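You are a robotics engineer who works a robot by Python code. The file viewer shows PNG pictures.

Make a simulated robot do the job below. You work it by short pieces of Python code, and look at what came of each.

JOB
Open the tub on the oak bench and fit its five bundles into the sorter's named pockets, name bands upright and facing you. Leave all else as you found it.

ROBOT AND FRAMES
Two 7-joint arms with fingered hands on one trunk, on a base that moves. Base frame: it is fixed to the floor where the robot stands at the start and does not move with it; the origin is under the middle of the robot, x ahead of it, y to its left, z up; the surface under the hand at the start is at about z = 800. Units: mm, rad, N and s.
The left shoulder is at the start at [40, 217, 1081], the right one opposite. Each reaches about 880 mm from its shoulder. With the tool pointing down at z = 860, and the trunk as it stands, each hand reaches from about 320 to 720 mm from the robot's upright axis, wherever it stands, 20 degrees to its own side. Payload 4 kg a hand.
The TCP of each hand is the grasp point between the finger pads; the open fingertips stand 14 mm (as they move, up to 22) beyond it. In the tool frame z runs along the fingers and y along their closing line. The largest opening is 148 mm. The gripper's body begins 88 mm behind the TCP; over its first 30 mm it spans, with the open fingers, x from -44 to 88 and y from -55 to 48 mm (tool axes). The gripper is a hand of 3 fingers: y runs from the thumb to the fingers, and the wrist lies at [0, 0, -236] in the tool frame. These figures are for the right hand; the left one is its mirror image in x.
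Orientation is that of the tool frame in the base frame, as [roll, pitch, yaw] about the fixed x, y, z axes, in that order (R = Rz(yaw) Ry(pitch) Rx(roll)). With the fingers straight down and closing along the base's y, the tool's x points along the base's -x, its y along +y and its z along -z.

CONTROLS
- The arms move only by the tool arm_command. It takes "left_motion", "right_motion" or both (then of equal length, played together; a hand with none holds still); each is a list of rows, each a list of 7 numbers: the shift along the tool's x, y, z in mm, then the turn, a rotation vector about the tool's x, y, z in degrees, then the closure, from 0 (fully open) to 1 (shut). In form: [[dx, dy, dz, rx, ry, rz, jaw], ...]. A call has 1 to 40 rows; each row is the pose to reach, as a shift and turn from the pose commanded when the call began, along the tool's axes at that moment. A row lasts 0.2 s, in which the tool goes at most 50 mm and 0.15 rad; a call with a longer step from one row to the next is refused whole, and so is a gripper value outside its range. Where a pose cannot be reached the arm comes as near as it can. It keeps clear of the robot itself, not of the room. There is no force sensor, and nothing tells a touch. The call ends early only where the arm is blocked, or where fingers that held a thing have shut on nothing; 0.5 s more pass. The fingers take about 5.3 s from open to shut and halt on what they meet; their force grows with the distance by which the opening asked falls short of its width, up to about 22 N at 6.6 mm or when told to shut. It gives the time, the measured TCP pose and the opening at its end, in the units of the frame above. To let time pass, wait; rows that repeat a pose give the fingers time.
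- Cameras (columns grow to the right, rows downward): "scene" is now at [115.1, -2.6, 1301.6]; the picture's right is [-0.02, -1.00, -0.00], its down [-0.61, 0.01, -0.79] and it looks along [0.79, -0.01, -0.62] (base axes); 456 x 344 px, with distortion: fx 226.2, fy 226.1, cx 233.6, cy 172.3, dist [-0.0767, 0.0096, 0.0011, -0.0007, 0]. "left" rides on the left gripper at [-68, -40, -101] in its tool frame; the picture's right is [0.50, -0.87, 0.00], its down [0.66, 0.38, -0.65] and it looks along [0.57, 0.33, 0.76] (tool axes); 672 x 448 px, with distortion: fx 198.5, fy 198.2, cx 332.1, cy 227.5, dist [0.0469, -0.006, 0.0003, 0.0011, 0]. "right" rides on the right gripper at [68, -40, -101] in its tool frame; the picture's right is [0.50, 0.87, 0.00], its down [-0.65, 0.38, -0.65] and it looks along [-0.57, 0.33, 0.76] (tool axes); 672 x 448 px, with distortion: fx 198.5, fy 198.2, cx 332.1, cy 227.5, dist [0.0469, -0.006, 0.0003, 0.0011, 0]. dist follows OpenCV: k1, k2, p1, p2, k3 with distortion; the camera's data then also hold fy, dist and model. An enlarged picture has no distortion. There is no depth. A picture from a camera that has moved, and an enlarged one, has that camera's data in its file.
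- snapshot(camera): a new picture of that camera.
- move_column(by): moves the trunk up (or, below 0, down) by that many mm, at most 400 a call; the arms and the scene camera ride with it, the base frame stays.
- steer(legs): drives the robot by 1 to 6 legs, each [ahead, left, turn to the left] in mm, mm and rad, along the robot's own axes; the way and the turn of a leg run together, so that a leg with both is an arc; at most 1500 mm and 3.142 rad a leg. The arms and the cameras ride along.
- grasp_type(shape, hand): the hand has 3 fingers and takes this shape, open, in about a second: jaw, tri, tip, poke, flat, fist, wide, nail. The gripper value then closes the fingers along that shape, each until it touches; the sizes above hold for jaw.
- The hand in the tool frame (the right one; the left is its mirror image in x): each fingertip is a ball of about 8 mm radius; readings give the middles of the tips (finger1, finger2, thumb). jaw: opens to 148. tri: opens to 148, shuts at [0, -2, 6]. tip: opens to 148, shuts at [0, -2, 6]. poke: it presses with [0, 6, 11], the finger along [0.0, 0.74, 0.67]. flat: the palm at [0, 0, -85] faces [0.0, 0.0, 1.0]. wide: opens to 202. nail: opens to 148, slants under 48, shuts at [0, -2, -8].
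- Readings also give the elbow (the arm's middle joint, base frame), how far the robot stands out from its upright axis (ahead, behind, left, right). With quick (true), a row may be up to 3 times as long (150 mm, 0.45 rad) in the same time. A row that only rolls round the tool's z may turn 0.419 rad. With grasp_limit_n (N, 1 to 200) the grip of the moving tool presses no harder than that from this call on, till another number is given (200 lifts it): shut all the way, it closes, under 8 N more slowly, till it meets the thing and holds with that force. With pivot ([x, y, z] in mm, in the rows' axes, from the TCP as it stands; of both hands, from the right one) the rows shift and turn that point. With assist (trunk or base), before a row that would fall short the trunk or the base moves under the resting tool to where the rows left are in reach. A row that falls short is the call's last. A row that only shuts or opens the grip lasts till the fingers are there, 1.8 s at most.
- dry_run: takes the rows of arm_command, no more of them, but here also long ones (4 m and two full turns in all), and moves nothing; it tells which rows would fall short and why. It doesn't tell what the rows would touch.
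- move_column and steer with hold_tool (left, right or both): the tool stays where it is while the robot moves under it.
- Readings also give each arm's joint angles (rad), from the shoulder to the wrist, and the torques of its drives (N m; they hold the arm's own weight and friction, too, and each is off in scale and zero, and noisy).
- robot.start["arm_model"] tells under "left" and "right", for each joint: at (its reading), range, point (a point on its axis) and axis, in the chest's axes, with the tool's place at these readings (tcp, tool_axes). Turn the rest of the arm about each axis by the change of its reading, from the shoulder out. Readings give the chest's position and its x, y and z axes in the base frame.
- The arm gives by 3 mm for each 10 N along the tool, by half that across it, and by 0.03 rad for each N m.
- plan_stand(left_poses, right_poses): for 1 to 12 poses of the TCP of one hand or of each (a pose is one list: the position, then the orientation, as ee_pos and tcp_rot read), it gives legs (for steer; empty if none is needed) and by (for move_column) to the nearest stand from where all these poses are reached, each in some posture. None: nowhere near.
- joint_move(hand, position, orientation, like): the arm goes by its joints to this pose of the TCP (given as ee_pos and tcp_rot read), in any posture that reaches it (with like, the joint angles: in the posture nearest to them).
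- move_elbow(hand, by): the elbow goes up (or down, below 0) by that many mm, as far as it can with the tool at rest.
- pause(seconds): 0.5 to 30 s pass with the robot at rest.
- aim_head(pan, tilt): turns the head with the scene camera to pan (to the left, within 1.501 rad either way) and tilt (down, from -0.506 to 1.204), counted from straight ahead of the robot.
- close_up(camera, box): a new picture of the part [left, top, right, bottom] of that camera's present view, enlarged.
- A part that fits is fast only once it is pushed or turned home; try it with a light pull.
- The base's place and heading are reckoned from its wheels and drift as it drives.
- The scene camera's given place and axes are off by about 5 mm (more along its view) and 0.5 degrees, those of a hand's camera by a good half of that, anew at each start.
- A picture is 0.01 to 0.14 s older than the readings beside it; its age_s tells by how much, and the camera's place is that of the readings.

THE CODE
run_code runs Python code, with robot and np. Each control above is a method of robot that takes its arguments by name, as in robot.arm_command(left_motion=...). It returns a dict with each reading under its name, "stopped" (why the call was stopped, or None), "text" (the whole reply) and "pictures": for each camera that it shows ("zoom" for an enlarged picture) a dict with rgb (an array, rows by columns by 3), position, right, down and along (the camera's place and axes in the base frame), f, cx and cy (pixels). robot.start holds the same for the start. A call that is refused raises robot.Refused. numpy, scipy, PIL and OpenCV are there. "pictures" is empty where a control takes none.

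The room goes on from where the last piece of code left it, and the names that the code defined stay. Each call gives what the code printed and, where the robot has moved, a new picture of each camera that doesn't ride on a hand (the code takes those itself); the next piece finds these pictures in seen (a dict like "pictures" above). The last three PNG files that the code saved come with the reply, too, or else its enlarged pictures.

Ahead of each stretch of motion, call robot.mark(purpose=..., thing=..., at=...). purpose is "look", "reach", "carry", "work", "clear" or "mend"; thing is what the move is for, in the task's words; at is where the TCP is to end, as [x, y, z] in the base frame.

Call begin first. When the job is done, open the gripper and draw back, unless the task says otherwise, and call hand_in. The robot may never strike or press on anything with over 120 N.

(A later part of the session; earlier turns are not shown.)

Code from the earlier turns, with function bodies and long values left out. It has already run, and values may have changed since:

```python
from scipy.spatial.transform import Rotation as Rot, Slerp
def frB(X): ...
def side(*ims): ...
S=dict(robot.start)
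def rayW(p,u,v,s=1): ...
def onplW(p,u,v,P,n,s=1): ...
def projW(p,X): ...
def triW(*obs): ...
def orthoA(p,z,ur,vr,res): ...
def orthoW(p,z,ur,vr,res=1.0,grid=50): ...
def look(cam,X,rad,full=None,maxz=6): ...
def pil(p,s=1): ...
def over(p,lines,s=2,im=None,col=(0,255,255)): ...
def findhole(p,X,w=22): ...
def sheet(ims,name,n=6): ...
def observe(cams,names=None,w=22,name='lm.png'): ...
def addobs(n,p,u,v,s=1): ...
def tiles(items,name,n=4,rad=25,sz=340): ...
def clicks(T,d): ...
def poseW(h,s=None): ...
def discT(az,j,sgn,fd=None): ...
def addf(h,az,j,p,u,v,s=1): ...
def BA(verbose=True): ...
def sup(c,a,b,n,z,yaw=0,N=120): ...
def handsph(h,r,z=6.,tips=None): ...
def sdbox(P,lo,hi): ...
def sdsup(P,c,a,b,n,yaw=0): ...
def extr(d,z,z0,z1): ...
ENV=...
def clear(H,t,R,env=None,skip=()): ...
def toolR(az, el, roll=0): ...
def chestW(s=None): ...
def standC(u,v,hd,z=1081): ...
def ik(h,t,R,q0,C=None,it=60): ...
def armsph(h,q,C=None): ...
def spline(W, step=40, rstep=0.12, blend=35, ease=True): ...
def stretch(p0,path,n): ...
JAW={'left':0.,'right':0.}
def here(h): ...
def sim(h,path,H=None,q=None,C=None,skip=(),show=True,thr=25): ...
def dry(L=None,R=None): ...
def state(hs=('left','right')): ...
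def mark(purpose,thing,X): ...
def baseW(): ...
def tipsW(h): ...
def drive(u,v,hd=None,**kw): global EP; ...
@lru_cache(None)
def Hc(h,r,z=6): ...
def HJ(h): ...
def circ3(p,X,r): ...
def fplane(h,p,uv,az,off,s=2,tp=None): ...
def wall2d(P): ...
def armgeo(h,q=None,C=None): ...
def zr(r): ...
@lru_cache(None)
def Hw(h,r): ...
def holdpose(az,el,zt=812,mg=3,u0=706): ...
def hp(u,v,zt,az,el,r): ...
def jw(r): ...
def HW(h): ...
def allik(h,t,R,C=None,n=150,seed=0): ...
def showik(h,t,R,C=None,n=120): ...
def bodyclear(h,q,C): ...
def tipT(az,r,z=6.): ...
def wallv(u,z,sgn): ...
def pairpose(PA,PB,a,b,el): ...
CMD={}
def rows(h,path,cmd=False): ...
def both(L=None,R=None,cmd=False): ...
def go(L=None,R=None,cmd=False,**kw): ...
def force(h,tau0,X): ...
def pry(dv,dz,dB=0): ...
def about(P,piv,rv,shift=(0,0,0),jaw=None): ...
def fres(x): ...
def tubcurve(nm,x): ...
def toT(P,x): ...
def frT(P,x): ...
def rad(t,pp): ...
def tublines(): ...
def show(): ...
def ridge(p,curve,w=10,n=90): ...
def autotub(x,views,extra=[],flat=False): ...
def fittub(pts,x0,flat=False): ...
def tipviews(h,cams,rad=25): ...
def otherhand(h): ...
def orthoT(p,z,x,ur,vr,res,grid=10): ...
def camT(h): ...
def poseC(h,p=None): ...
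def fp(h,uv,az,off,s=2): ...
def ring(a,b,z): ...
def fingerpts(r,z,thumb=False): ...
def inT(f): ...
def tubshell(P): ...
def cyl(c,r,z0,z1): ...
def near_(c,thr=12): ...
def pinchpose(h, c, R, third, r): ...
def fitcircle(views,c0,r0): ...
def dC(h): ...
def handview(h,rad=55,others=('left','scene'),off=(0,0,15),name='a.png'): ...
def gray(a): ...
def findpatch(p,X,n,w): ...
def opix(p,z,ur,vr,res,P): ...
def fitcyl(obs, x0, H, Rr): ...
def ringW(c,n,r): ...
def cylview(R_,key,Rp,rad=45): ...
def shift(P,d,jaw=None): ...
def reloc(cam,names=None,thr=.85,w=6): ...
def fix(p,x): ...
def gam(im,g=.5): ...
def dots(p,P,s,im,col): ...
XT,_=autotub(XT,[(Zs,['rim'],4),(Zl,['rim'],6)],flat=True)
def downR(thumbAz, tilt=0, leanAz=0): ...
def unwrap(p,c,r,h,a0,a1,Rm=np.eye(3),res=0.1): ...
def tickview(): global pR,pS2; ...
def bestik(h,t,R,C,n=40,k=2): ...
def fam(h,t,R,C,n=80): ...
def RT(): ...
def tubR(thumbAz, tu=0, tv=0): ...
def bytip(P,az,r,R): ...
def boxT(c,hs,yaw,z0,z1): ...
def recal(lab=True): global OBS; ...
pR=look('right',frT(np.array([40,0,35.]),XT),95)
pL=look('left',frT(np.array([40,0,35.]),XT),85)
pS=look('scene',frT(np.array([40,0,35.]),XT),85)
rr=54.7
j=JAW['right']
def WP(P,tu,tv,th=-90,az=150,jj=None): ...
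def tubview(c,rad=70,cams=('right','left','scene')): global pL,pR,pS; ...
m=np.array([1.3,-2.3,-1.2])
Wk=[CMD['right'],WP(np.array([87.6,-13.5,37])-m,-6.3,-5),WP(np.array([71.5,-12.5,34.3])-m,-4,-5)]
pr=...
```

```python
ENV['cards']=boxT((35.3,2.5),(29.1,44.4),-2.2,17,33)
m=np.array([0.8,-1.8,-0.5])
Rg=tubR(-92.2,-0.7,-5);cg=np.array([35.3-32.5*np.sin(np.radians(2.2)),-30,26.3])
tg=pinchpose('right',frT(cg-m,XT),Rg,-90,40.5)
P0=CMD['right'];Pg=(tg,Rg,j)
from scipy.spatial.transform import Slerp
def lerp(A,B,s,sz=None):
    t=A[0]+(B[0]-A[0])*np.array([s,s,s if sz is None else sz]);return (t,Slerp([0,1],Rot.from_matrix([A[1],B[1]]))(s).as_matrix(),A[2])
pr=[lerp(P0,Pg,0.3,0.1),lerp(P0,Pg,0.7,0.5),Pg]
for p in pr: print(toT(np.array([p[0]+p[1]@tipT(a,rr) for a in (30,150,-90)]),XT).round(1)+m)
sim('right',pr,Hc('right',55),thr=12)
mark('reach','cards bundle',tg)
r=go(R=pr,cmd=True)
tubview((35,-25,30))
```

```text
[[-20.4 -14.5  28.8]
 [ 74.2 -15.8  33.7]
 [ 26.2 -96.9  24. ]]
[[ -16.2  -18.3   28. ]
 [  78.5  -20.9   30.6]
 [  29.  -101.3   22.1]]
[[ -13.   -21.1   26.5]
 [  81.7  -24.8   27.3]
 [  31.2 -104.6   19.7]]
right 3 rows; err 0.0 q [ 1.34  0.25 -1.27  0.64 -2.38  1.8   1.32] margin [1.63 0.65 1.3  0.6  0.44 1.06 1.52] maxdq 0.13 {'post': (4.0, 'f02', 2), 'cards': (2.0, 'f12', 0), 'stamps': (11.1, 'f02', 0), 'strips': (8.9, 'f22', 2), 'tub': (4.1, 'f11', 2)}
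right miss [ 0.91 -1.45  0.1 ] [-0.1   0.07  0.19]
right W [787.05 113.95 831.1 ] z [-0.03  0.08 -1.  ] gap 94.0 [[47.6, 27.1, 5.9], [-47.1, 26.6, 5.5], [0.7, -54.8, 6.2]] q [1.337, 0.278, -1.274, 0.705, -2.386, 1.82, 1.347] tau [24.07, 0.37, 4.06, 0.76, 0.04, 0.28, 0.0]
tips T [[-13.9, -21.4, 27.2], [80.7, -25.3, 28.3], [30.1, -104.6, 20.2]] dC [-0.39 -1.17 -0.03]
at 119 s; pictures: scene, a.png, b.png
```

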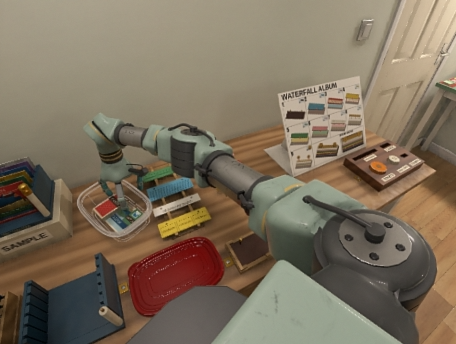

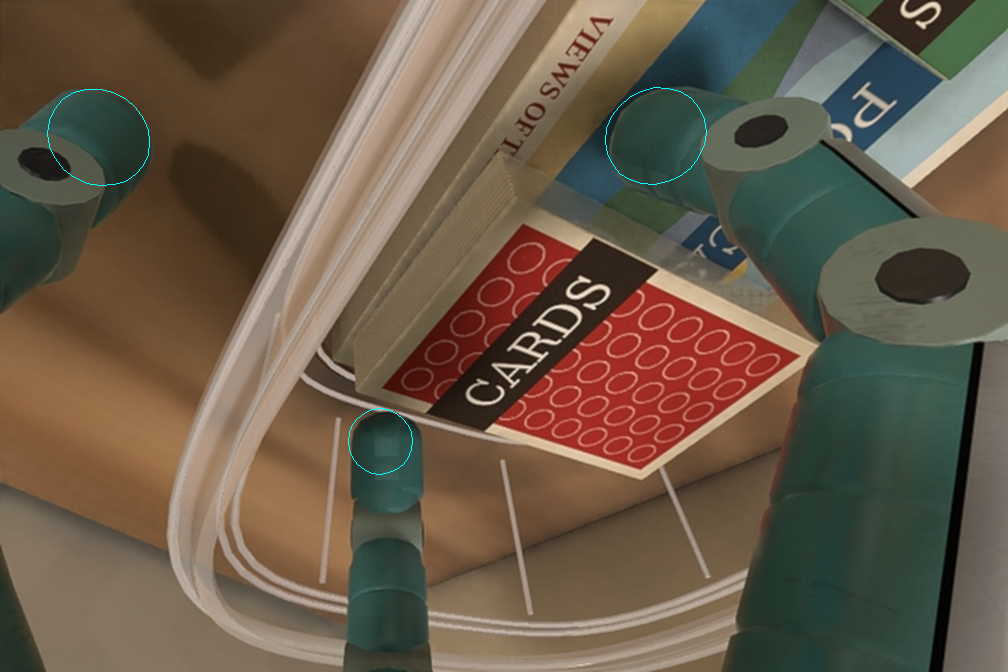

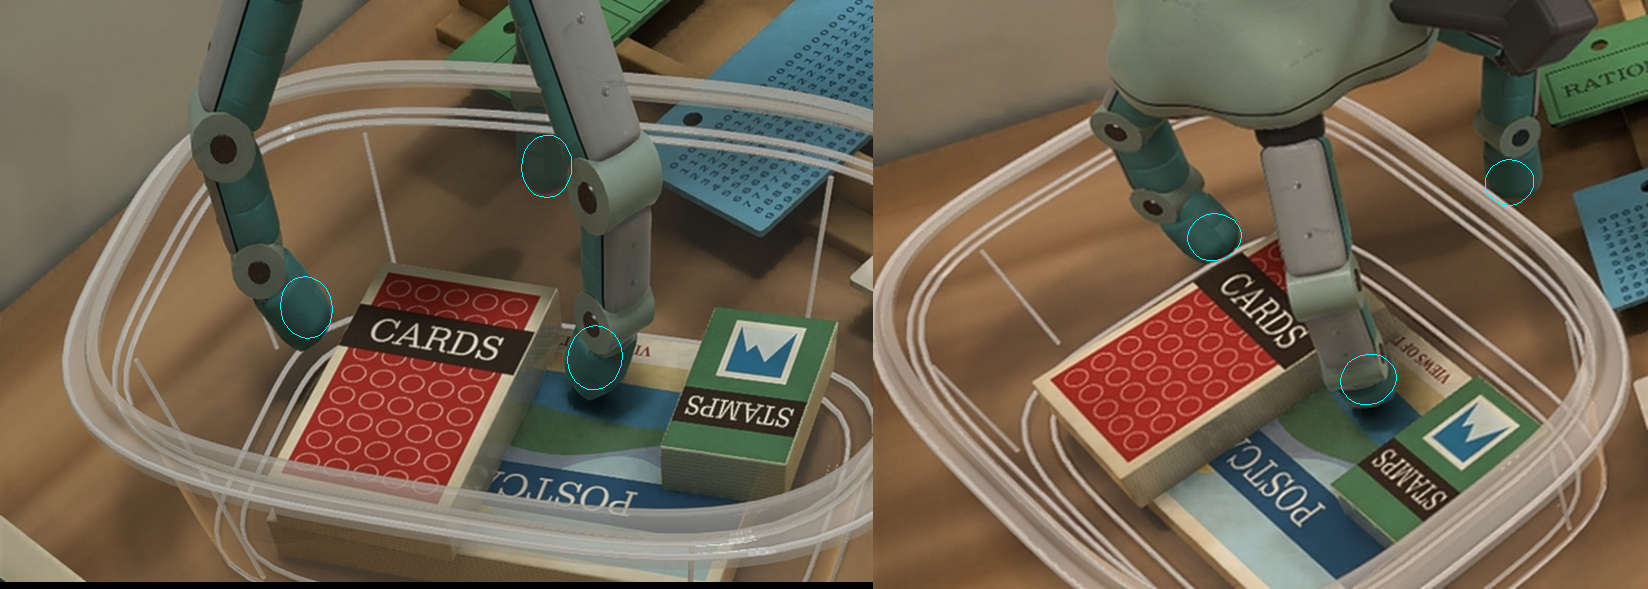

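```python
Pc=shift(CMD['right'],RT()@np.array([0.5,0.5,-1.3]),jw(34.5))
r=go(R=[Pc]*5,cmd=True,grasp_limit_n=12)
tubview((35,-25,30))
print(r['text'][-600:])
```

```text
right miss [-0.41 -1.24  0.3 ] [-0.1   0.07  0.08]
right W [785.98 114.83 830.  ] z [-0.03  0.08 -1.  ] gap 56.4 [[34.2, 14.4, 4.9], [-34.5, 14.1, 5.1], [0.2, -27.6, 2.6]] q [1.335, 0.274, -1.274, 0.698, -2.386, 1.817, 1.347] tau [23.79, 0.96, 4.14, 1.22, 0.04, 0.19, 0.02]
tips T [[-1.6, -33.3, 26.1], [67.1, -36.1, 26.4], [30.8, -76.6, 25.0]] dC [-1.67  0.09  0.88]
right_fingertips: [[34.2, 14.4, 4.9], [-34.5, 14.1, 5.1], [0.2, -27.6, 2.6]]
right_joint angles: [1.335, 0.274, -1.274, 0.698, -2.386, 1.817, 1.347]
right_joint torques: [23.79, 0.96, 4.14, 1.22, 0.04, 0.19, 0.02]
right_elbow: [501.8, -270.5, 1082.3]
right joints allow a turn about the tool's z of: [1.745, -4.363]
trunk travel left (down, up): [-331.0, 175.0]
robot x, y, heading: [114.0, 20.0, -0.001]
stands out: [733.0, 276.0, 612.0, 360.0]
chest position: [118.2, 20.0, 1159.9]
chest axes: [[1.0, -0.0044, -0.0047], [0.0044, 1.0, -0.0009], [0.0047, 0.0009, 1.0]]
head pan, tilt: [-0.852, 0.752]
at 120 s; pictures: scene, a.png, b.png
```

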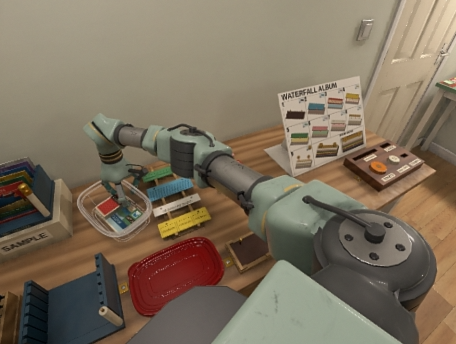

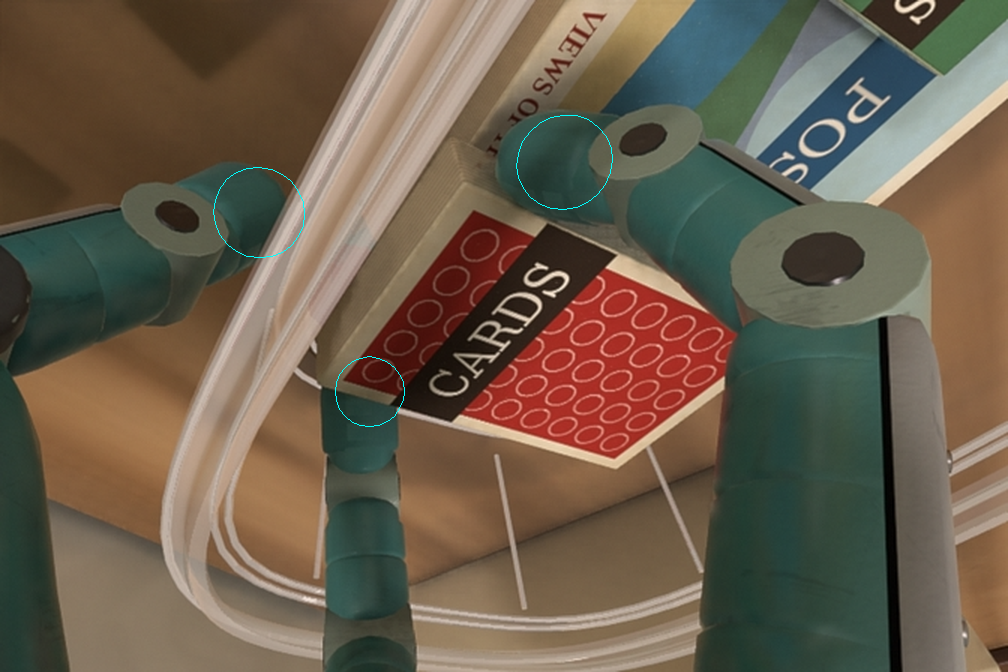

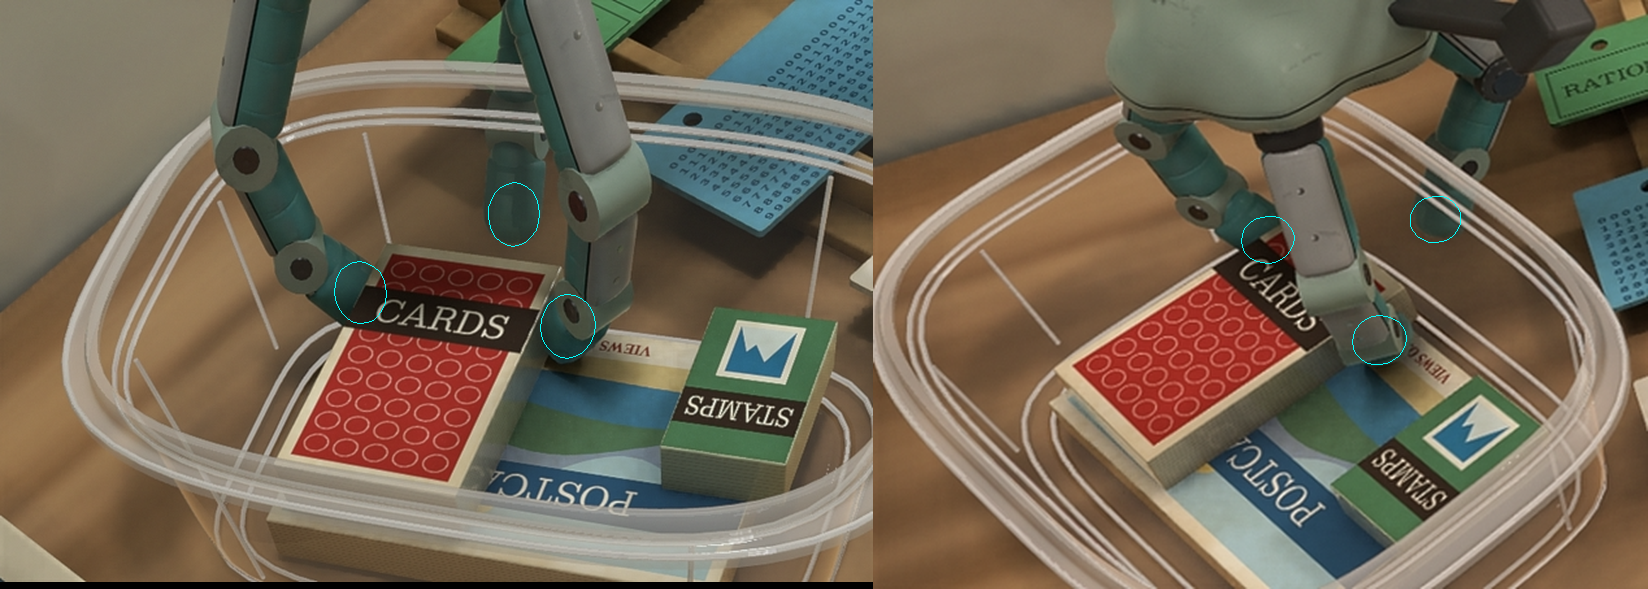

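```python
side(*[orthoT(p,32.8,XT,(-10,90),(-60,60),0.22,10) for p in (pR,pL,pS)]).save('c.png')
side(*[orthoT(p,69,XT,(-10,110),(-100,0),0.22,10) for p in (pR,pL,pS)]).save('b.png')
H0=handsph('right',0,tips=S['right_fingertips'])
t,R=poseW('right')
def boxpts(c,hs,yaw,z0,z1):
    P=np.array([[a*hs[0],b*hs[1],z] for a in (-1,0,1) for b in (-1,1) for z in (z0,z1)])@Rot.from_euler('z',yaw,degrees=True).as_matrix().T+np.array([c[0],c[1],0]);return frT(P,XT)
B=(boxpts((34.3,-2.5),(29.1,44.4),-2.2,17,33)-t)@R
H1=(np.vstack([H0[0],np.c_[B,np.zeros(len(B))]]),np.r_[H0[1],['item']*len(B)])
ENV.pop('cards',None)
for d in ((0,0,0),(-2,-3,6),(-5,-8,15),(-8,-12.5,25),(-10,-15,32),(-11,-16.5,38),(-12,-17.5,44),(-12,-18,50),(-12,-18,58),(-12,-18,70)):
    tt_=t+RT()@np.array(d,float)
    print(d,near_(clear(H0,tt_,R),10),near_(clear((H1[0][-12:],H1[1][-12:]),tt_,R),10))
```

```text
(0, 0, 0) {'flange': (9.3, 'f21'), 'tub': (4.5, 'f22'), 'post': (3.5, 'f02')} {'post': (2.0, 'item')}
(-2, -3, 6) {'flange': (8.9, 'f22'), 'tub': (6.7, 'f22'), 'post': (9.5, 'f02')} {'tub': (9.7, 'item'), 'post': (8.0, 'item')}
(-5, -8, 15) {'flange': (6.4, 'f22'), 'tub': (8.8, 'f22')} {'tub': (6.0, 'item')}
(-8, -12.5, 25) {'flange': (2.8, 'f22'), 'tub': (5.6, 'f22')} {'tub': (3.0, 'item')}
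(-10, -15, 32) {'flange': (2.7, 'f22'), 'tub': (6.1, 'f22')} {'tub': (1.5, 'item')}
(-11, -16.5, 38) {'flange': (4.2, 'f22'), 'tub': (7.6, 'f22')} {'flange': (8.7, 'item'), 'tub': (0.8, 'item')}
(-12, -17.5, 44) {'flange': (6.5, 'f22'), 'tub': (8.6, 'f22')} {'flange': (7.5, 'item'), 'tub': (3.0, 'item')}
(-12, -18, 50) {'tub': (9.8, 'f22')} {'flange': (8.1, 'item'), 'tub': (4.5, 'item')}
(-12, -18, 58) {} {'tub': (6.7, 'item')}
(-12, -18, 70) {} {}
at 120 s; pictures: c.png, b.png
```

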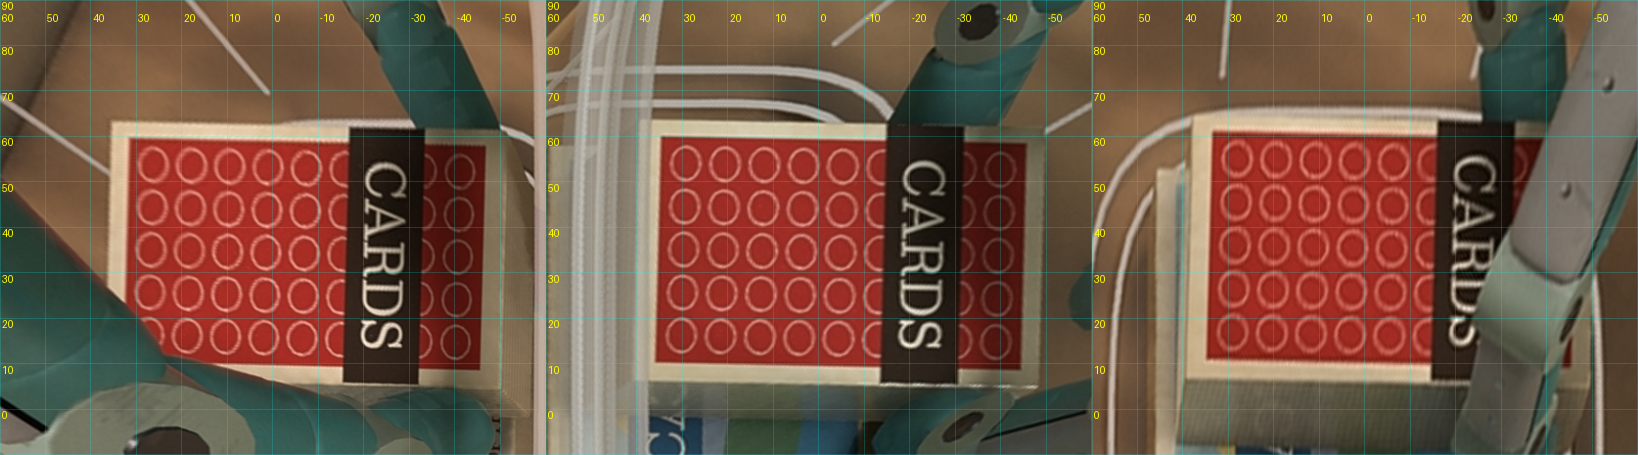

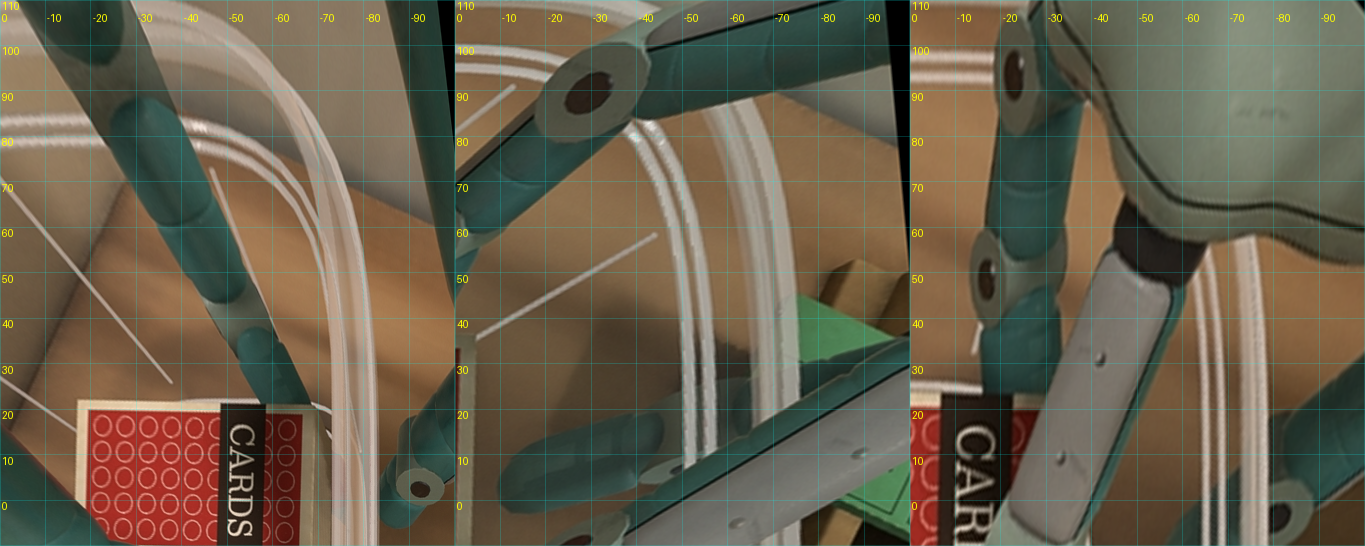

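```python
tp=tipsW('right');pc=(tp[0]+tp[1])/2;ax=RT()[:,0]
Bw=boxpts((34.3,-6),(29.1,44.4),-1,17,33);Bw=Bw[toT(Bw,XT)[:,1]<0];Bw=np.vstack([Bw,(Bw[0::2]+Bw[1::2])/2])
def ev(du,dv,dz,a):
    d=RT()@np.array([du,dv,dz],float);P=about((t,R,0),pc,ax*a,d)
    c1=min(v[0] for v in clear(H0,P[0],P[1],skip=('post',)).values());c2=[]
    for b in (a,0,-25):
        Q=(Bw-pc)@Rot.from_rotvec(np.radians(ax*b)).as_matrix().T+pc+d
        c2.append(min(ENV['tub'](Q).min(),ENV['flange'](Q).min()))
    return c1,c2
for a in (0,10,18,-15):
    out=[]
    for dz in (10,20,28,34,40,46,52,60):
        best=max((min(c1,min(c2)),dv) for dv in np.arange(0,-26,-0.5) for c1,c2 in [ev(-min(dz,30)*0.55,dv,dz,a*min(1,dz/28))])
        out.append((dz,float(best[1]),round(float(best[0]),1)))
    print(a,out)
```

```text
0 [(10, -3.0, 6.0), (20, -8.0, 2.7), (28, -18.5, 0.9), (34, -13.0, 0.6), (40, -13.5, 1.3), (46, -13.5, 4.0), (52, -13.5, 6.4), (60, -12.0, 10.6)]
10 [(10, -3.0, 6.0), (20, -5.0, 5.3), (28, -9.0, 2.9), (34, -12.5, 0.7), (40, -14.0, 0.8), (46, -15.5, 2.1), (52, -15.5, 4.3), (60, -15.5, 7.6)]
18 [(10, -3.0, 6.0), (20, -4.5, 6.2), (28, -6.0, 6.0), (34, -9.5, 2.8), (40, -14.0, 0.7), (46, -16.0, 1.2), (52, -17.5, 2.3), (60, -17.5, 6.1)]
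-15 [(10, -5.0, 3.6), (20, -20.5, 0.8), (28, -19.0, 0.7), (34, -11.5, 1.1), (40, -11.5, 3.2), (46, -10.5, 6.6), (52, -8.0, 10.7), (60, 0.0, 17.9)]
at 120 s; pictures: none, as the robot has not moved
```

```python
print([(z,[v for v in np.arange(-60,-90,-0.5) if min(ENV['flange'](frT(np.array([[20,v,z]]),XT))[0],ENV['tub'](frT(np.array([[20,v,z]]),XT))[0])<=0][::1][:1],[v for v in np.arange(-90,-60,0.5) if min(ENV['flange'](frT(np.array([[20,v,z]]),XT))[0],ENV['tub'](frT(np.array([[20,v,z]]),XT))[0])<=0][:1]) for z in (50,54,57,60,62,64,66,68,70)])
Pc=shift(CMD['right'],RT()@np.array([0,0,0.5]),jw(36.3))
r=go(R=[Pc]*2,cmd=True)
tubview((35,-25,30))
side(*[orthoT(p,32.8,XT,(-10,90),(-60,60),0.22,10) for p in (pR,pL,pS)]).save('c.png')
```

```text
[(50, [np.float64(-66.0)], [np.float64(-67.0)]), (54, [np.float64(-66.5)], [np.float64(-67.5)]), (57, [np.float64(-66.5)], [np.float64(-79.5)]), (60, [np.float64(-71.5)], [np.float64(-80.5)]), (62, [np.float64(-71.5)], [np.float64(-80.5)]), (64, [np.float64(-71.5)], [np.float64(-77.0)]), (66, [np.float64(-71.5)], [np.float64(-77.0)]), (68, [np.float64(-71.5)], [np.float64(-77.0)]), (70, [np.float64(-71.5)], [np.float64(-77.0)])]
right miss [ 1.09 -2.38 -0.8 ] [-0.2   0.16  0.13]
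right W [787.48 113.68 829.4 ] z [-0.03  0.08 -1.  ] gap 59.1 [[34.5, 17.5, 6.6], [-35.6, 18.5, 7.3], [0.0, -37.4, 5.6]] q [1.337, 0.274, -1.274, 0.696, -2.384, 1.819, 1.344] tau [22.71, 0.08, 4.0, 1.49, 0.14, 0.25, -0.02]
tips T [[-0.9, -31.8, 24.1], [69.2, -33.3, 23.9], [31.6, -87.8, 20.6]] dC [ 0.2  -0.63 -1.86]
at 121 s; pictures: scene, a.png, b.png, c.png
```

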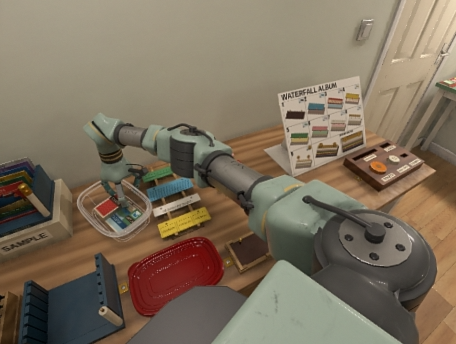

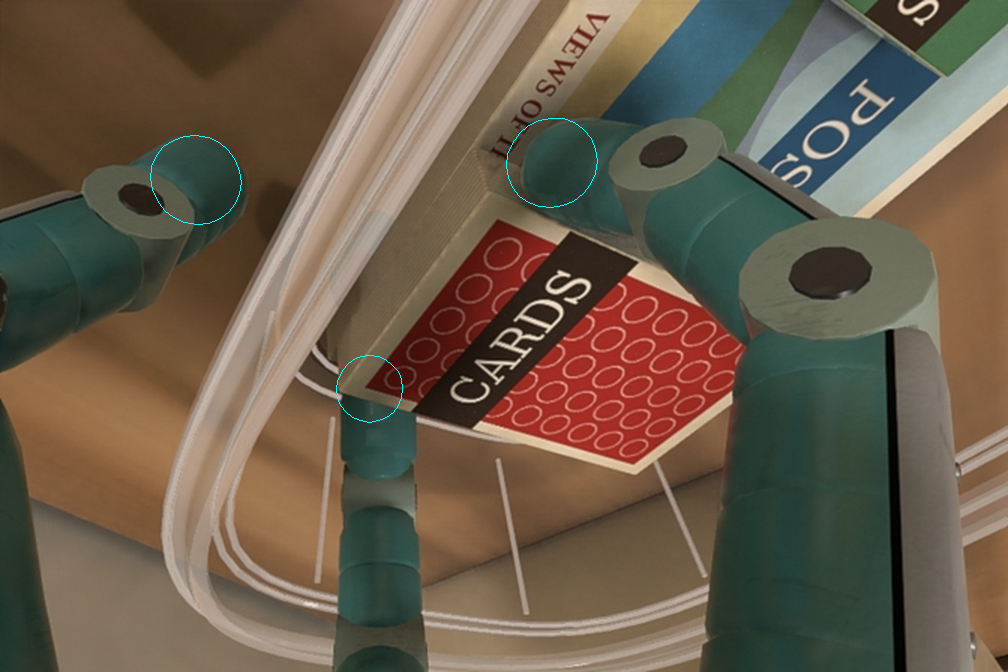

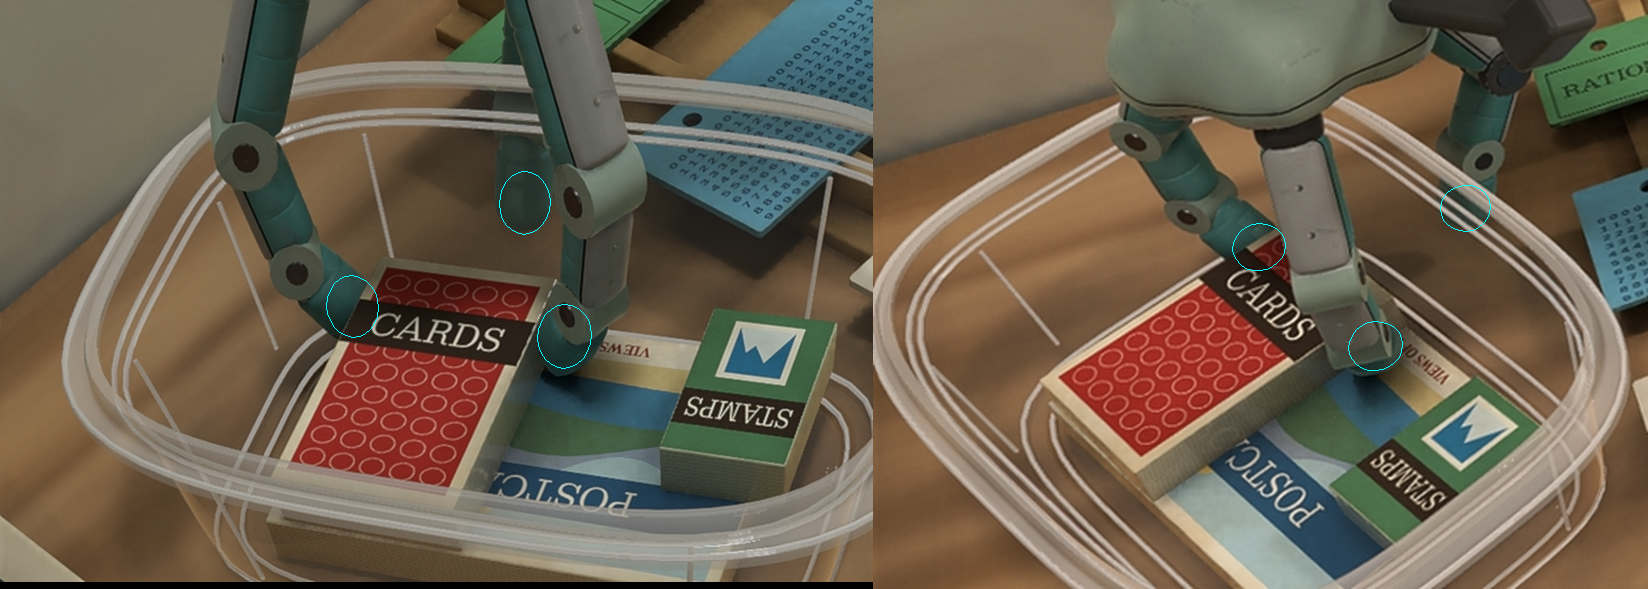

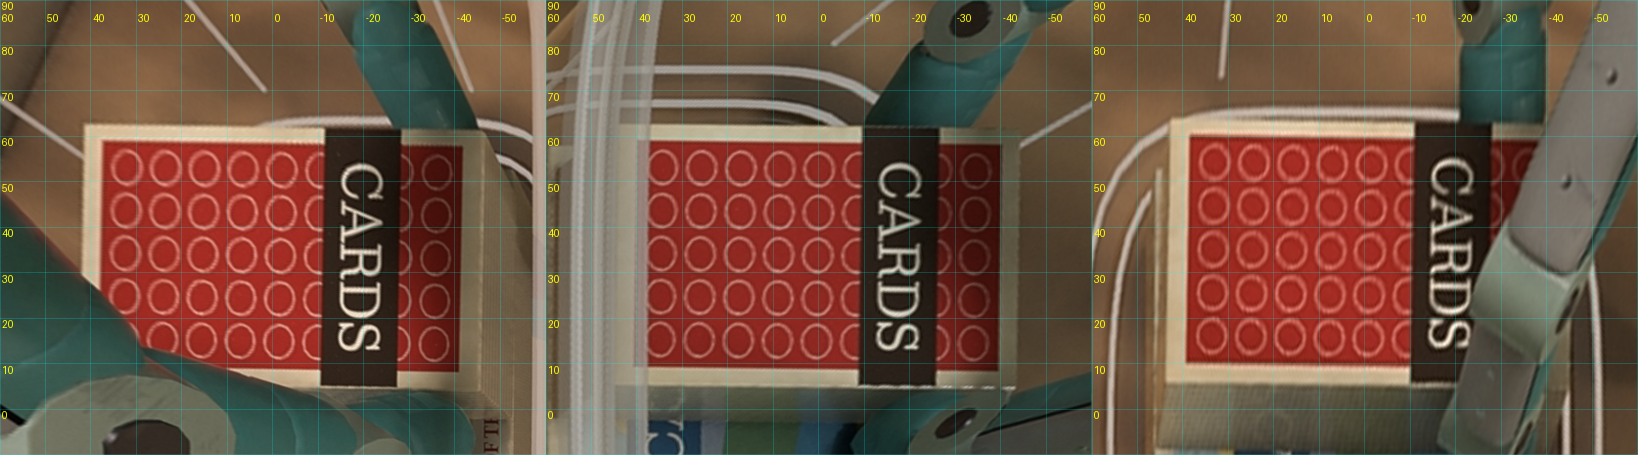

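```python
P0=CMD['right']
pr=[shift(P0,RT()@np.array(d,float)) for d in ((-1,-1.5,5),(-3,-4.5,13),(-6,-8,24),(-9,-11,37),(-11,-12,52),(-12,-11,66),(-13,-9,78))]
mark('carry','cards bundle',np.array([560,-899.5,900]))
r=go(R=pr,cmd=True)
tubview((22,-25,80),85)
```

```text
right miss [ 2.39  0.32 -0.5 ] [-0.23 -0.05  0.07]
right W [780.81 102.73 907.7 ] z [-0.03  0.08 -1.  ] gap 58.9 [[34.1, 18.8, 6.8], [-33.7, 18.6, 5.6], [0.0, -37.4, 5.6]] q [1.452, 0.377, -1.316, 0.901, -2.368, 1.979, 1.381] tau [24.65, 0.96, 5.16, 0.82, 0.09, 0.26, 0.08]
tips T [[-11.1, -37.5, 102.2], [56.6, -40.4, 103.9], [20.9, -94.9, 99.0]] dC [1.89 0.12 0.23]
at 123 s; pictures: scene, a.png, b.png
```

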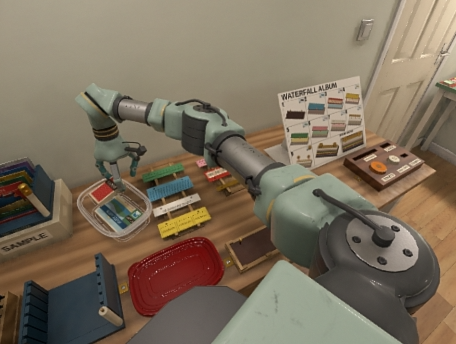

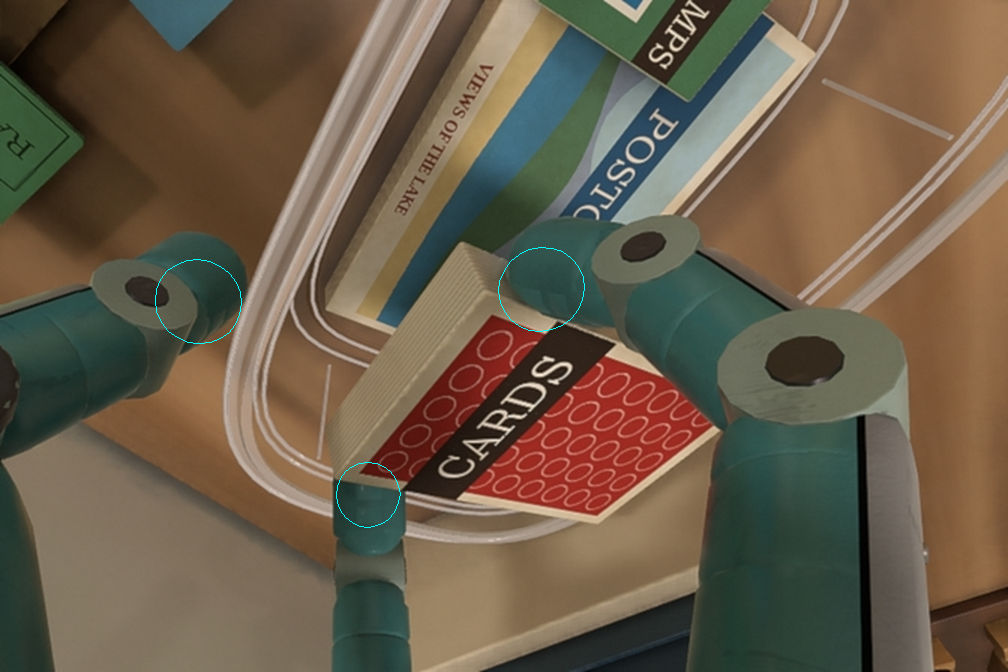

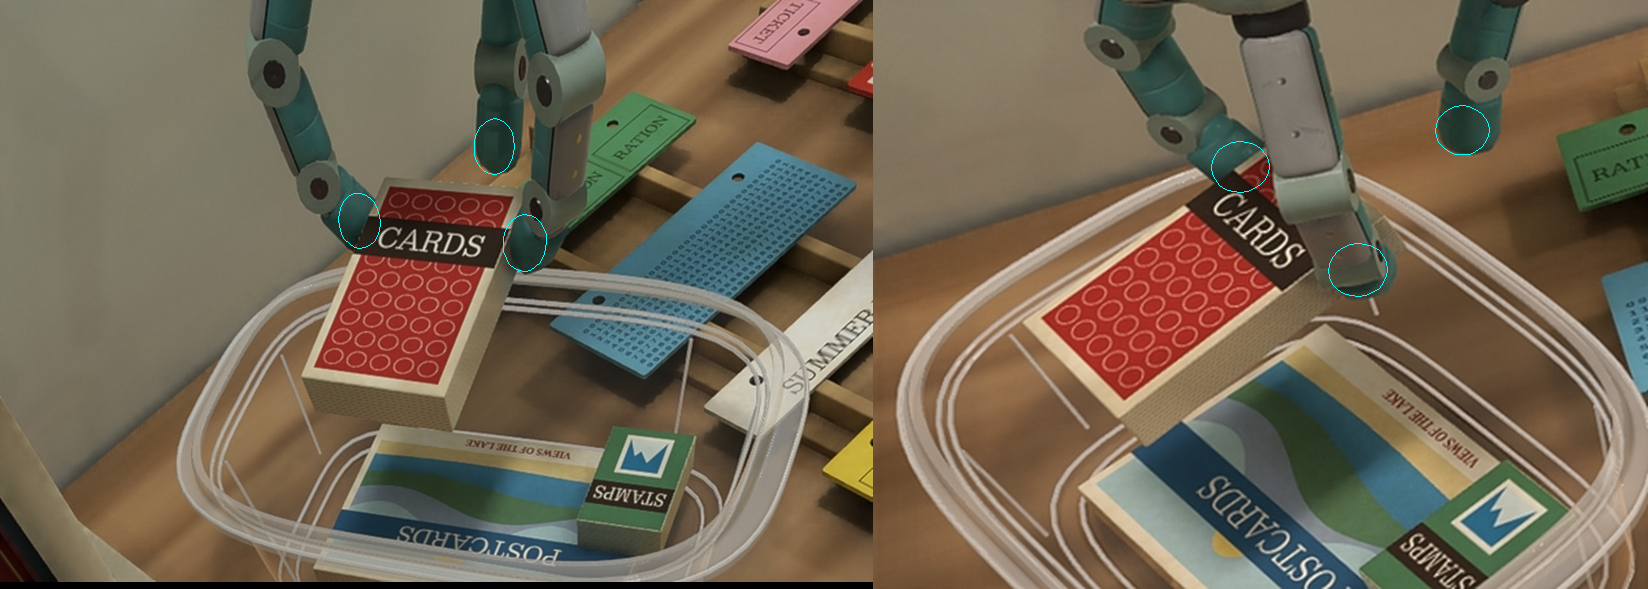

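```python
from scipy.optimize import least_squares
DIM=dict(cards=np.array([57.8,88.8,16.]),stamps=np.array([36,52.3,14.5]),post=np.array([140,90,12.5]))
def corner(n,d):  # 'TL','BR', lower case = back
    s=np.array([-1 if n[1] in 'Ll' else 1,1 if n[0] in 'Tt' else -1,1 if n.isupper() else -1]);return s*d/2
def fitbox(obs,d,c0,R0,free=False,wp=0):
    def un(x): return c0+x[:3],Rot.from_rotvec(x[3:6]/57.3).as_matrix()@R0,d+(x[6:9] if free else 0)
    def f(x):
        c,R,dd=un(x);o=[]
        for p,n,u,v,s in obs:
            X=c+R@corner(n,dd);P,w=rayW(p,u,v,s);w=w/np.linalg.norm(w);e=X-P;o+=list(e-w*(e@w))
        return np.r_[o,x[:6]*wp,x[6:]*0.2]
    s=least_squares(f,np.zeros(9 if free else 6));c,R,dd=un(s.x)
    print('res',np.linalg.norm(s.fun[:3*len(obs)].reshape(-1,3),axis=1).round(1),'c',c,'dims',dd);return c,R
def boxlines(c,R,d): return [np.array([c+R@corner(n,d) for n in L]) for L in (['TL','TR','BR','BL','TL'],['tl','tr','br','bl','tl'],['TL','tl'],['TR','tr'],['BL','bl'],['BR','br'])]
print(rayW(pR,488,290,1.5))
obs=[(pR,'TR',488,290,1.5),(pR,'TL',334,479,1.5),(pR,'BL',597,522,1.5),(pR,'tr',463,242,1.5),(pR,'tl',331,420,1.5),
(pL,'TL',383,177,1.3),(pL,'TR',523,189,1.3),(pL,'BL',301,375,1.3),(pL,'BR',445,397,1.3),(pL,'br',452,431,1.3),(pL,'bl',312,409,1.3),
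(pS,'BL',1023-873,322,1.7),(pS,'BR',1119-873,417,1.7),(pS,'br',1143-873,446,1.7)]
R0=RT()@np.diag([-1,-1,1.])
c,Ri=fitbox(obs,DIM['cards'],frT(np.array([22,-8,103.]),XT),R0,free=True)
t,R=poseW('right');IT=(R.T@(c-t),R.T@Ri);print(IT[0],IT[1].round(3),toT(c,XT),np.degrees(Rot.from_matrix(R0.T@Ri).as_rotvec()))
print('tips in item',((tipsW('right')-c)@Ri).round(1))
side(*[over(p,boxlines(c,Ri,DIM['cards']),s) for p,s in ((pR,1),(pL,1),(pS,1.3))]).save('a.png')
```

```text
(array([ 731.9 ,   28.47, 1002.02]), array([ 0.16,  0.58, -0.8 ]))
res [0.8 0.3 1.1 0.3 1.9 1.4 1.5 0.3 1.3 0.2 1.1 0.5 0.4 1.1] c [760.58 146.36 896.9 ] dims [57.5  87.85 15.44]
[ 1.74 46.99 14.76] [[ 1.    0.   -0.02]
 [ 0.01 -0.98  0.21]
 [-0.02 -0.21 -0.98]] [ 22.36 -10.01  96.9 ] [ 7.51 -0.93 -2.38]
tips in item [[ 32.3  29.3   1.1]
 [-35.4  29.6   3.7]
 [ -2.1  84.4  -9. ]]
at 123 s; pictures: a.png
```

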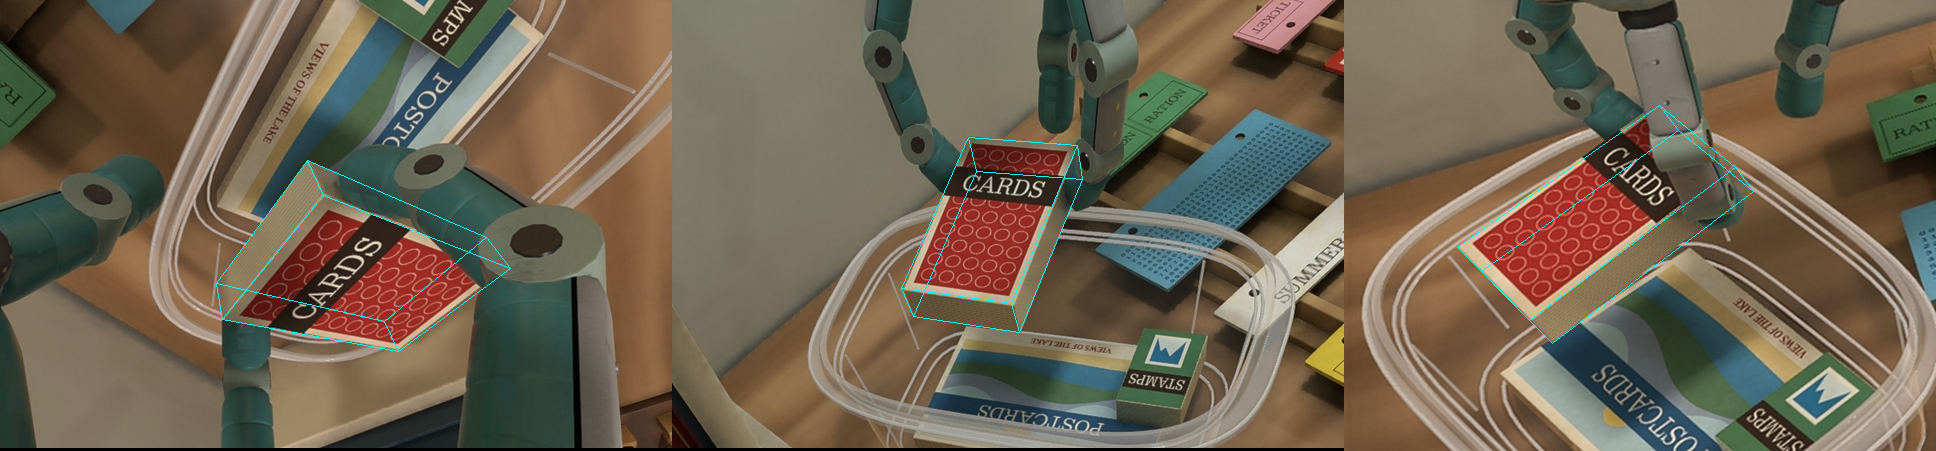

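```python
RU=np.array([[0,0,-1.],[-1,0,0],[0,1,0]])  # item upright, face toward -u
def toolfor(c,Ri_,IT): R=Ri_@IT[1].T;return c-R@IT[0],R
def withitem(IT,d):
    H0=handsph('right',0,tips=S['right_fingertips'])
    B=np.array([IT[0]+IT[1]@(np.array([a,b,e])*d/2) for a in (-1,-.5,0,.5,1) for b in (-1,0,1) for e in (-1,1)])
    return (np.vstack([H0[0],np.c_[B,np.zeros(len(B))]]),np.r_[H0[1],['item']*len(B)])
DIM['cards']=np.array([57.8,88.5,15.8])
v1=-195;dv=baseW()[0][1]-v1
tU,RUt=toolfor(np.array([562,-899.5,835.8+44.3+45]),RU,IT)
print(tU,RUt[:,2])
P0=here('right');j2=jw(34.5)
P0=(P0[0],P0[1],j2)
Pe=(tU+np.array([-3,dv,0]),RUt,j2)
Wr=[P0,shift(P0,(-12,-25,35))+(0.5,),(np.array([660,-230,985.]),downR(-35,25,10),j2),(np.array([575,-500,995.]),downR(-8,58,0),j2),Pe]
pr=spline(Wr,step=45,rstep=0.10,blend=60)
HI=withitem(IT,DIM['cards'])
q=sim('right',pr,HI,thr=45);dry(R=pr)
sim('right',spline([Pe,shift(Pe,(3,0,-80))],step=20),HI,q=q,thr=-100)
```

```text
[ 557.56 -897.74  974.15] [ 0.98  0.02 -0.21]
right 22 rows; err 0.1 q [ 2.18  2.38 -1.81  1.32 -1.11  0.88 -1.44] margin [0.78 0.17 0.74 0.27 0.45 0.82 1.56] maxdq 0.56 {'flange': (42.2, 'f22', 0), 'tub': (35.9, 'item', 0), 'sorter': (44.9, 'item', 21)}
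dry: every row is in reach
right fingertips at the last pose, as now bent (base frame): [[278.0, -831.0, 952.0], [301.0, -767.0, 953.0], [301.0, -803.0, 1007.0]]
right 5 rows; err 0.2 q [ 2.37  2.41 -1.95  1.15 -1.1   0.94 -1.67] margin [0.6  0.16 0.62 1.12 1.75 1.92 1.33] maxdq 0.06 {}
at 123 s; pictures: scene
```

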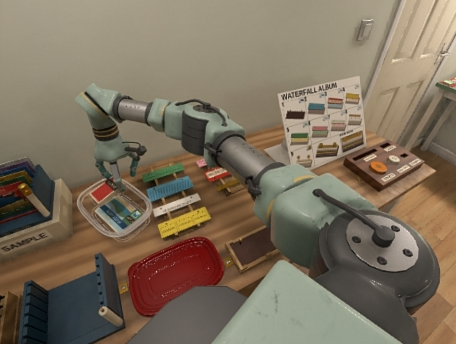

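```python
def qs(pr,h='right',q=None,C=None):
    q=np.array(S[h+'_joint angles']) if q is None else q;o=[q]
    for p in pr:
        a=ik(h,p[0],p[1],o[-1],C);o.append(a[0] if isinstance(a,tuple) else a)
    return np.array(o)
cands={'a':Wr,
'b':[P0,shift(P0,(-12,-25,35))+(0.5,),(np.array([690,-230,975.]),downR(-45,10,10),j2),(np.array([610,-520,995.]),downR(-15,35,0),j2),Pe],
'c':[P0,shift(P0,(-8,-25,35))+(0.5,),(np.array([735,-200,975.]),downR(-45,15,-20),j2),(np.array([630,-470,1000.]),downR(-15,42,-10),j2),Pe],
'd':[P0,shift(P0,(-8,-25,35))+(0.5,),(np.array([720,-200,975.]),downR(-40,18,40),j2),(np.array([625,-460,1000.]),downR(-10,48,22),j2),Pe]}
for k,W_ in cands.items():
    pr=spline(W_,step=46,rstep=0.11,blend=60);Q=qs(pr);D=np.abs(np.diff(Q,axis=0))
    print(k,len(pr),'travel',D.sum(0).round(1),'max',D.max(1).round(2));sim('right',pr,HI,thr=60)
```

```text
a 21 travel [1.1 2.  0.7 2.3 1.3 2.5 2.9] max [0.02 0.12 0.17 0.22 0.19 0.16 0.14 0.15 0.15 0.15 0.14 0.17 0.18 0.19
 0.2  0.22 0.32 0.69 0.44 0.38 0.18]
right 21 rows; err 0.3 q [ 2.19  2.38 -1.81  1.32 -1.11  0.88 -1.44] margin [0.78 0.17 0.74 0.27 0.45 0.82 1.56] maxdq 0.69 {'flange': (42.3, 'f22', 0), 'tub': (36.0, 'item', 0), 'sorter': (44.8, 'item', 20)}
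b 24 travel [0.9 2.  0.5 1.6 1.1 1.5 2.8] max [0.02 0.11 0.14 0.17 0.14 0.12 0.12 0.12 0.12 0.12 0.13 0.13 0.13 0.15
 0.19 0.2  0.12 0.12 0.13 0.18 0.23 0.26 0.27 0.13]
right 24 rows; err 0.1 q [ 2.28  2.39 -1.76  1.32 -1.29  0.97 -1.39] margin [0.69 0.17 0.79 0.61 0.49 0.8  1.61] maxdq 0.27 {'flange': (42.4, 'f22', 0), 'tub': (36.0, 'item', 0), 'easel': (33.4, 'f22', 12), 'sorter': (44.8, 'item', 23)}
c 22 travel [0.8 2.  0.5 1.9 1.4 1.9 2.8] max [0.02 0.09 0.13 0.16 0.13 0.11 0.11 0.11 0.12 0.13 0.14 0.14 0.15 0.17
 0.18 0.19 0.18 0.23 0.38 0.43 0.37 0.17]
right 22 rows; err 0.2 q [ 2.24  2.39 -1.78  1.32 -1.21  0.92 -1.41] margin [0.73 0.17 0.75 0.47 0.38 0.8  1.59] maxdq 0.43 {'flange': (42.7, 'f22', 0), 'tub': (35.9, 'item', 0), 'easel': (36.6, 'f22', 12), 'sorter': (44.9, 'item', 21)}
d 23 travel [1.3 2.  0.9 1.6 1.3 1.6 2.8] max [0.02 0.1  0.15 0.18 0.15 0.13 0.13 0.13 0.13 0.13 0.17 0.18 0.17 0.22
 0.28 0.26 0.15 0.14 0.17 0.19 0.21 0.23 0.12]
right 23 rows; err 0.2 q [ 2.19  2.38 -1.81  1.32 -1.12  0.88 -1.44] margin [0.78 0.19 0.75 0.61 0.49 0.83 1.56] maxdq 0.28 {'flange': (42.8, 'f22', 0), 'tub': (36.1, 'item', 0), 'easel': (38.3, 'f22', 13), 'sorter': (44.8, 'item', 22)}
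at 123 s; pictures: none, as the robot has not moved
```

```python
Wr=[P0,shift(P0,(-12,-25,35))+(0.5,),(np.array([680,-230,975.]),downR(-44,11,20),j2),(np.array([595,-520,995.]),downR(-15,34,8),j2),Pe]
pr=spline(Wr,step=46,rstep=0.11,blend=60);sim('right',pr,HI,thr=60)
r=go(R=pr)
print(S['right_fingertips'])
pR=look('right',poseW('right')[0]+poseW('right')[1]@IT[0],70);pil(pR,1.2).save('a.png')
if not r['stopped'] and S['right_finger_gap']>50:
    drive(101.5,v1);state()
```

```text
right 25 rows; err 0.1 q [ 2.28  2.39 -1.76  1.32 -1.29  0.97 -1.39] margin [0.69 0.17 0.8  0.59 0.49 0.81 1.61] maxdq 0.24 {'flange': (42.1, 'f22', 0), 'tub': (35.9, 'item', 0), 'easel': (42.7, 'f22', 12), 'sorter': (44.8, 'item', 24)}
right miss [-4.42 -1.29 -2.15] [0.3  0.19 0.  ]
right W [ 550.15 -645.04  972.  ] z [ 0.98  0.02 -0.22] gap 54.9 [[34.2, 18.7, 6.2], [-33.1, 17.9, 5.8], [0.2, -34.5, 5.8]] q [2.274, 2.407, -1.745, 1.323, -1.295, 0.984, -1.391] tau [-6.67, -11.8, 6.51, 2.68, 0.6, -0.04, 0.08]
[[34.2, 18.7, 6.2], [-33.1, 17.9, 5.8], [0.2, -34.5, 5.8]]
stopped None base [ 101.26 -193.36] 20.693383245378097 t 139.3
left W [ 502.05  105.78 1029.7 ] z [ 0.67 -0.55 -0.5 ] gap 106.3 [[-52.5, 30.6, 6.8], [54.1, 30.7, 4.9], [-0.3, -62.1, 5.6]] q [1.328, 1.161, -1.312, 2.208, -1.78, 0.702, -1.435] tau [12.15, 0.9, 7.96, 1.18, -0.12, -0.45, 0.07]
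right W [ 556.84 -894.06  971.8 ] z [ 0.98  0.03 -0.21] gap 55.2 [[33.7, 19.8, 6.6], [-32.6, 18.6, 6.9], [0.2, -34.5, 5.8]] q [2.274, 2.407, -1.745, 1.325, -1.295, 0.983, -1.389] tau [-5.52, -12.55, 6.21, 2.69, 0.64, 0.17, -0.12]
at 139 s; pictures: scene, a.png
```

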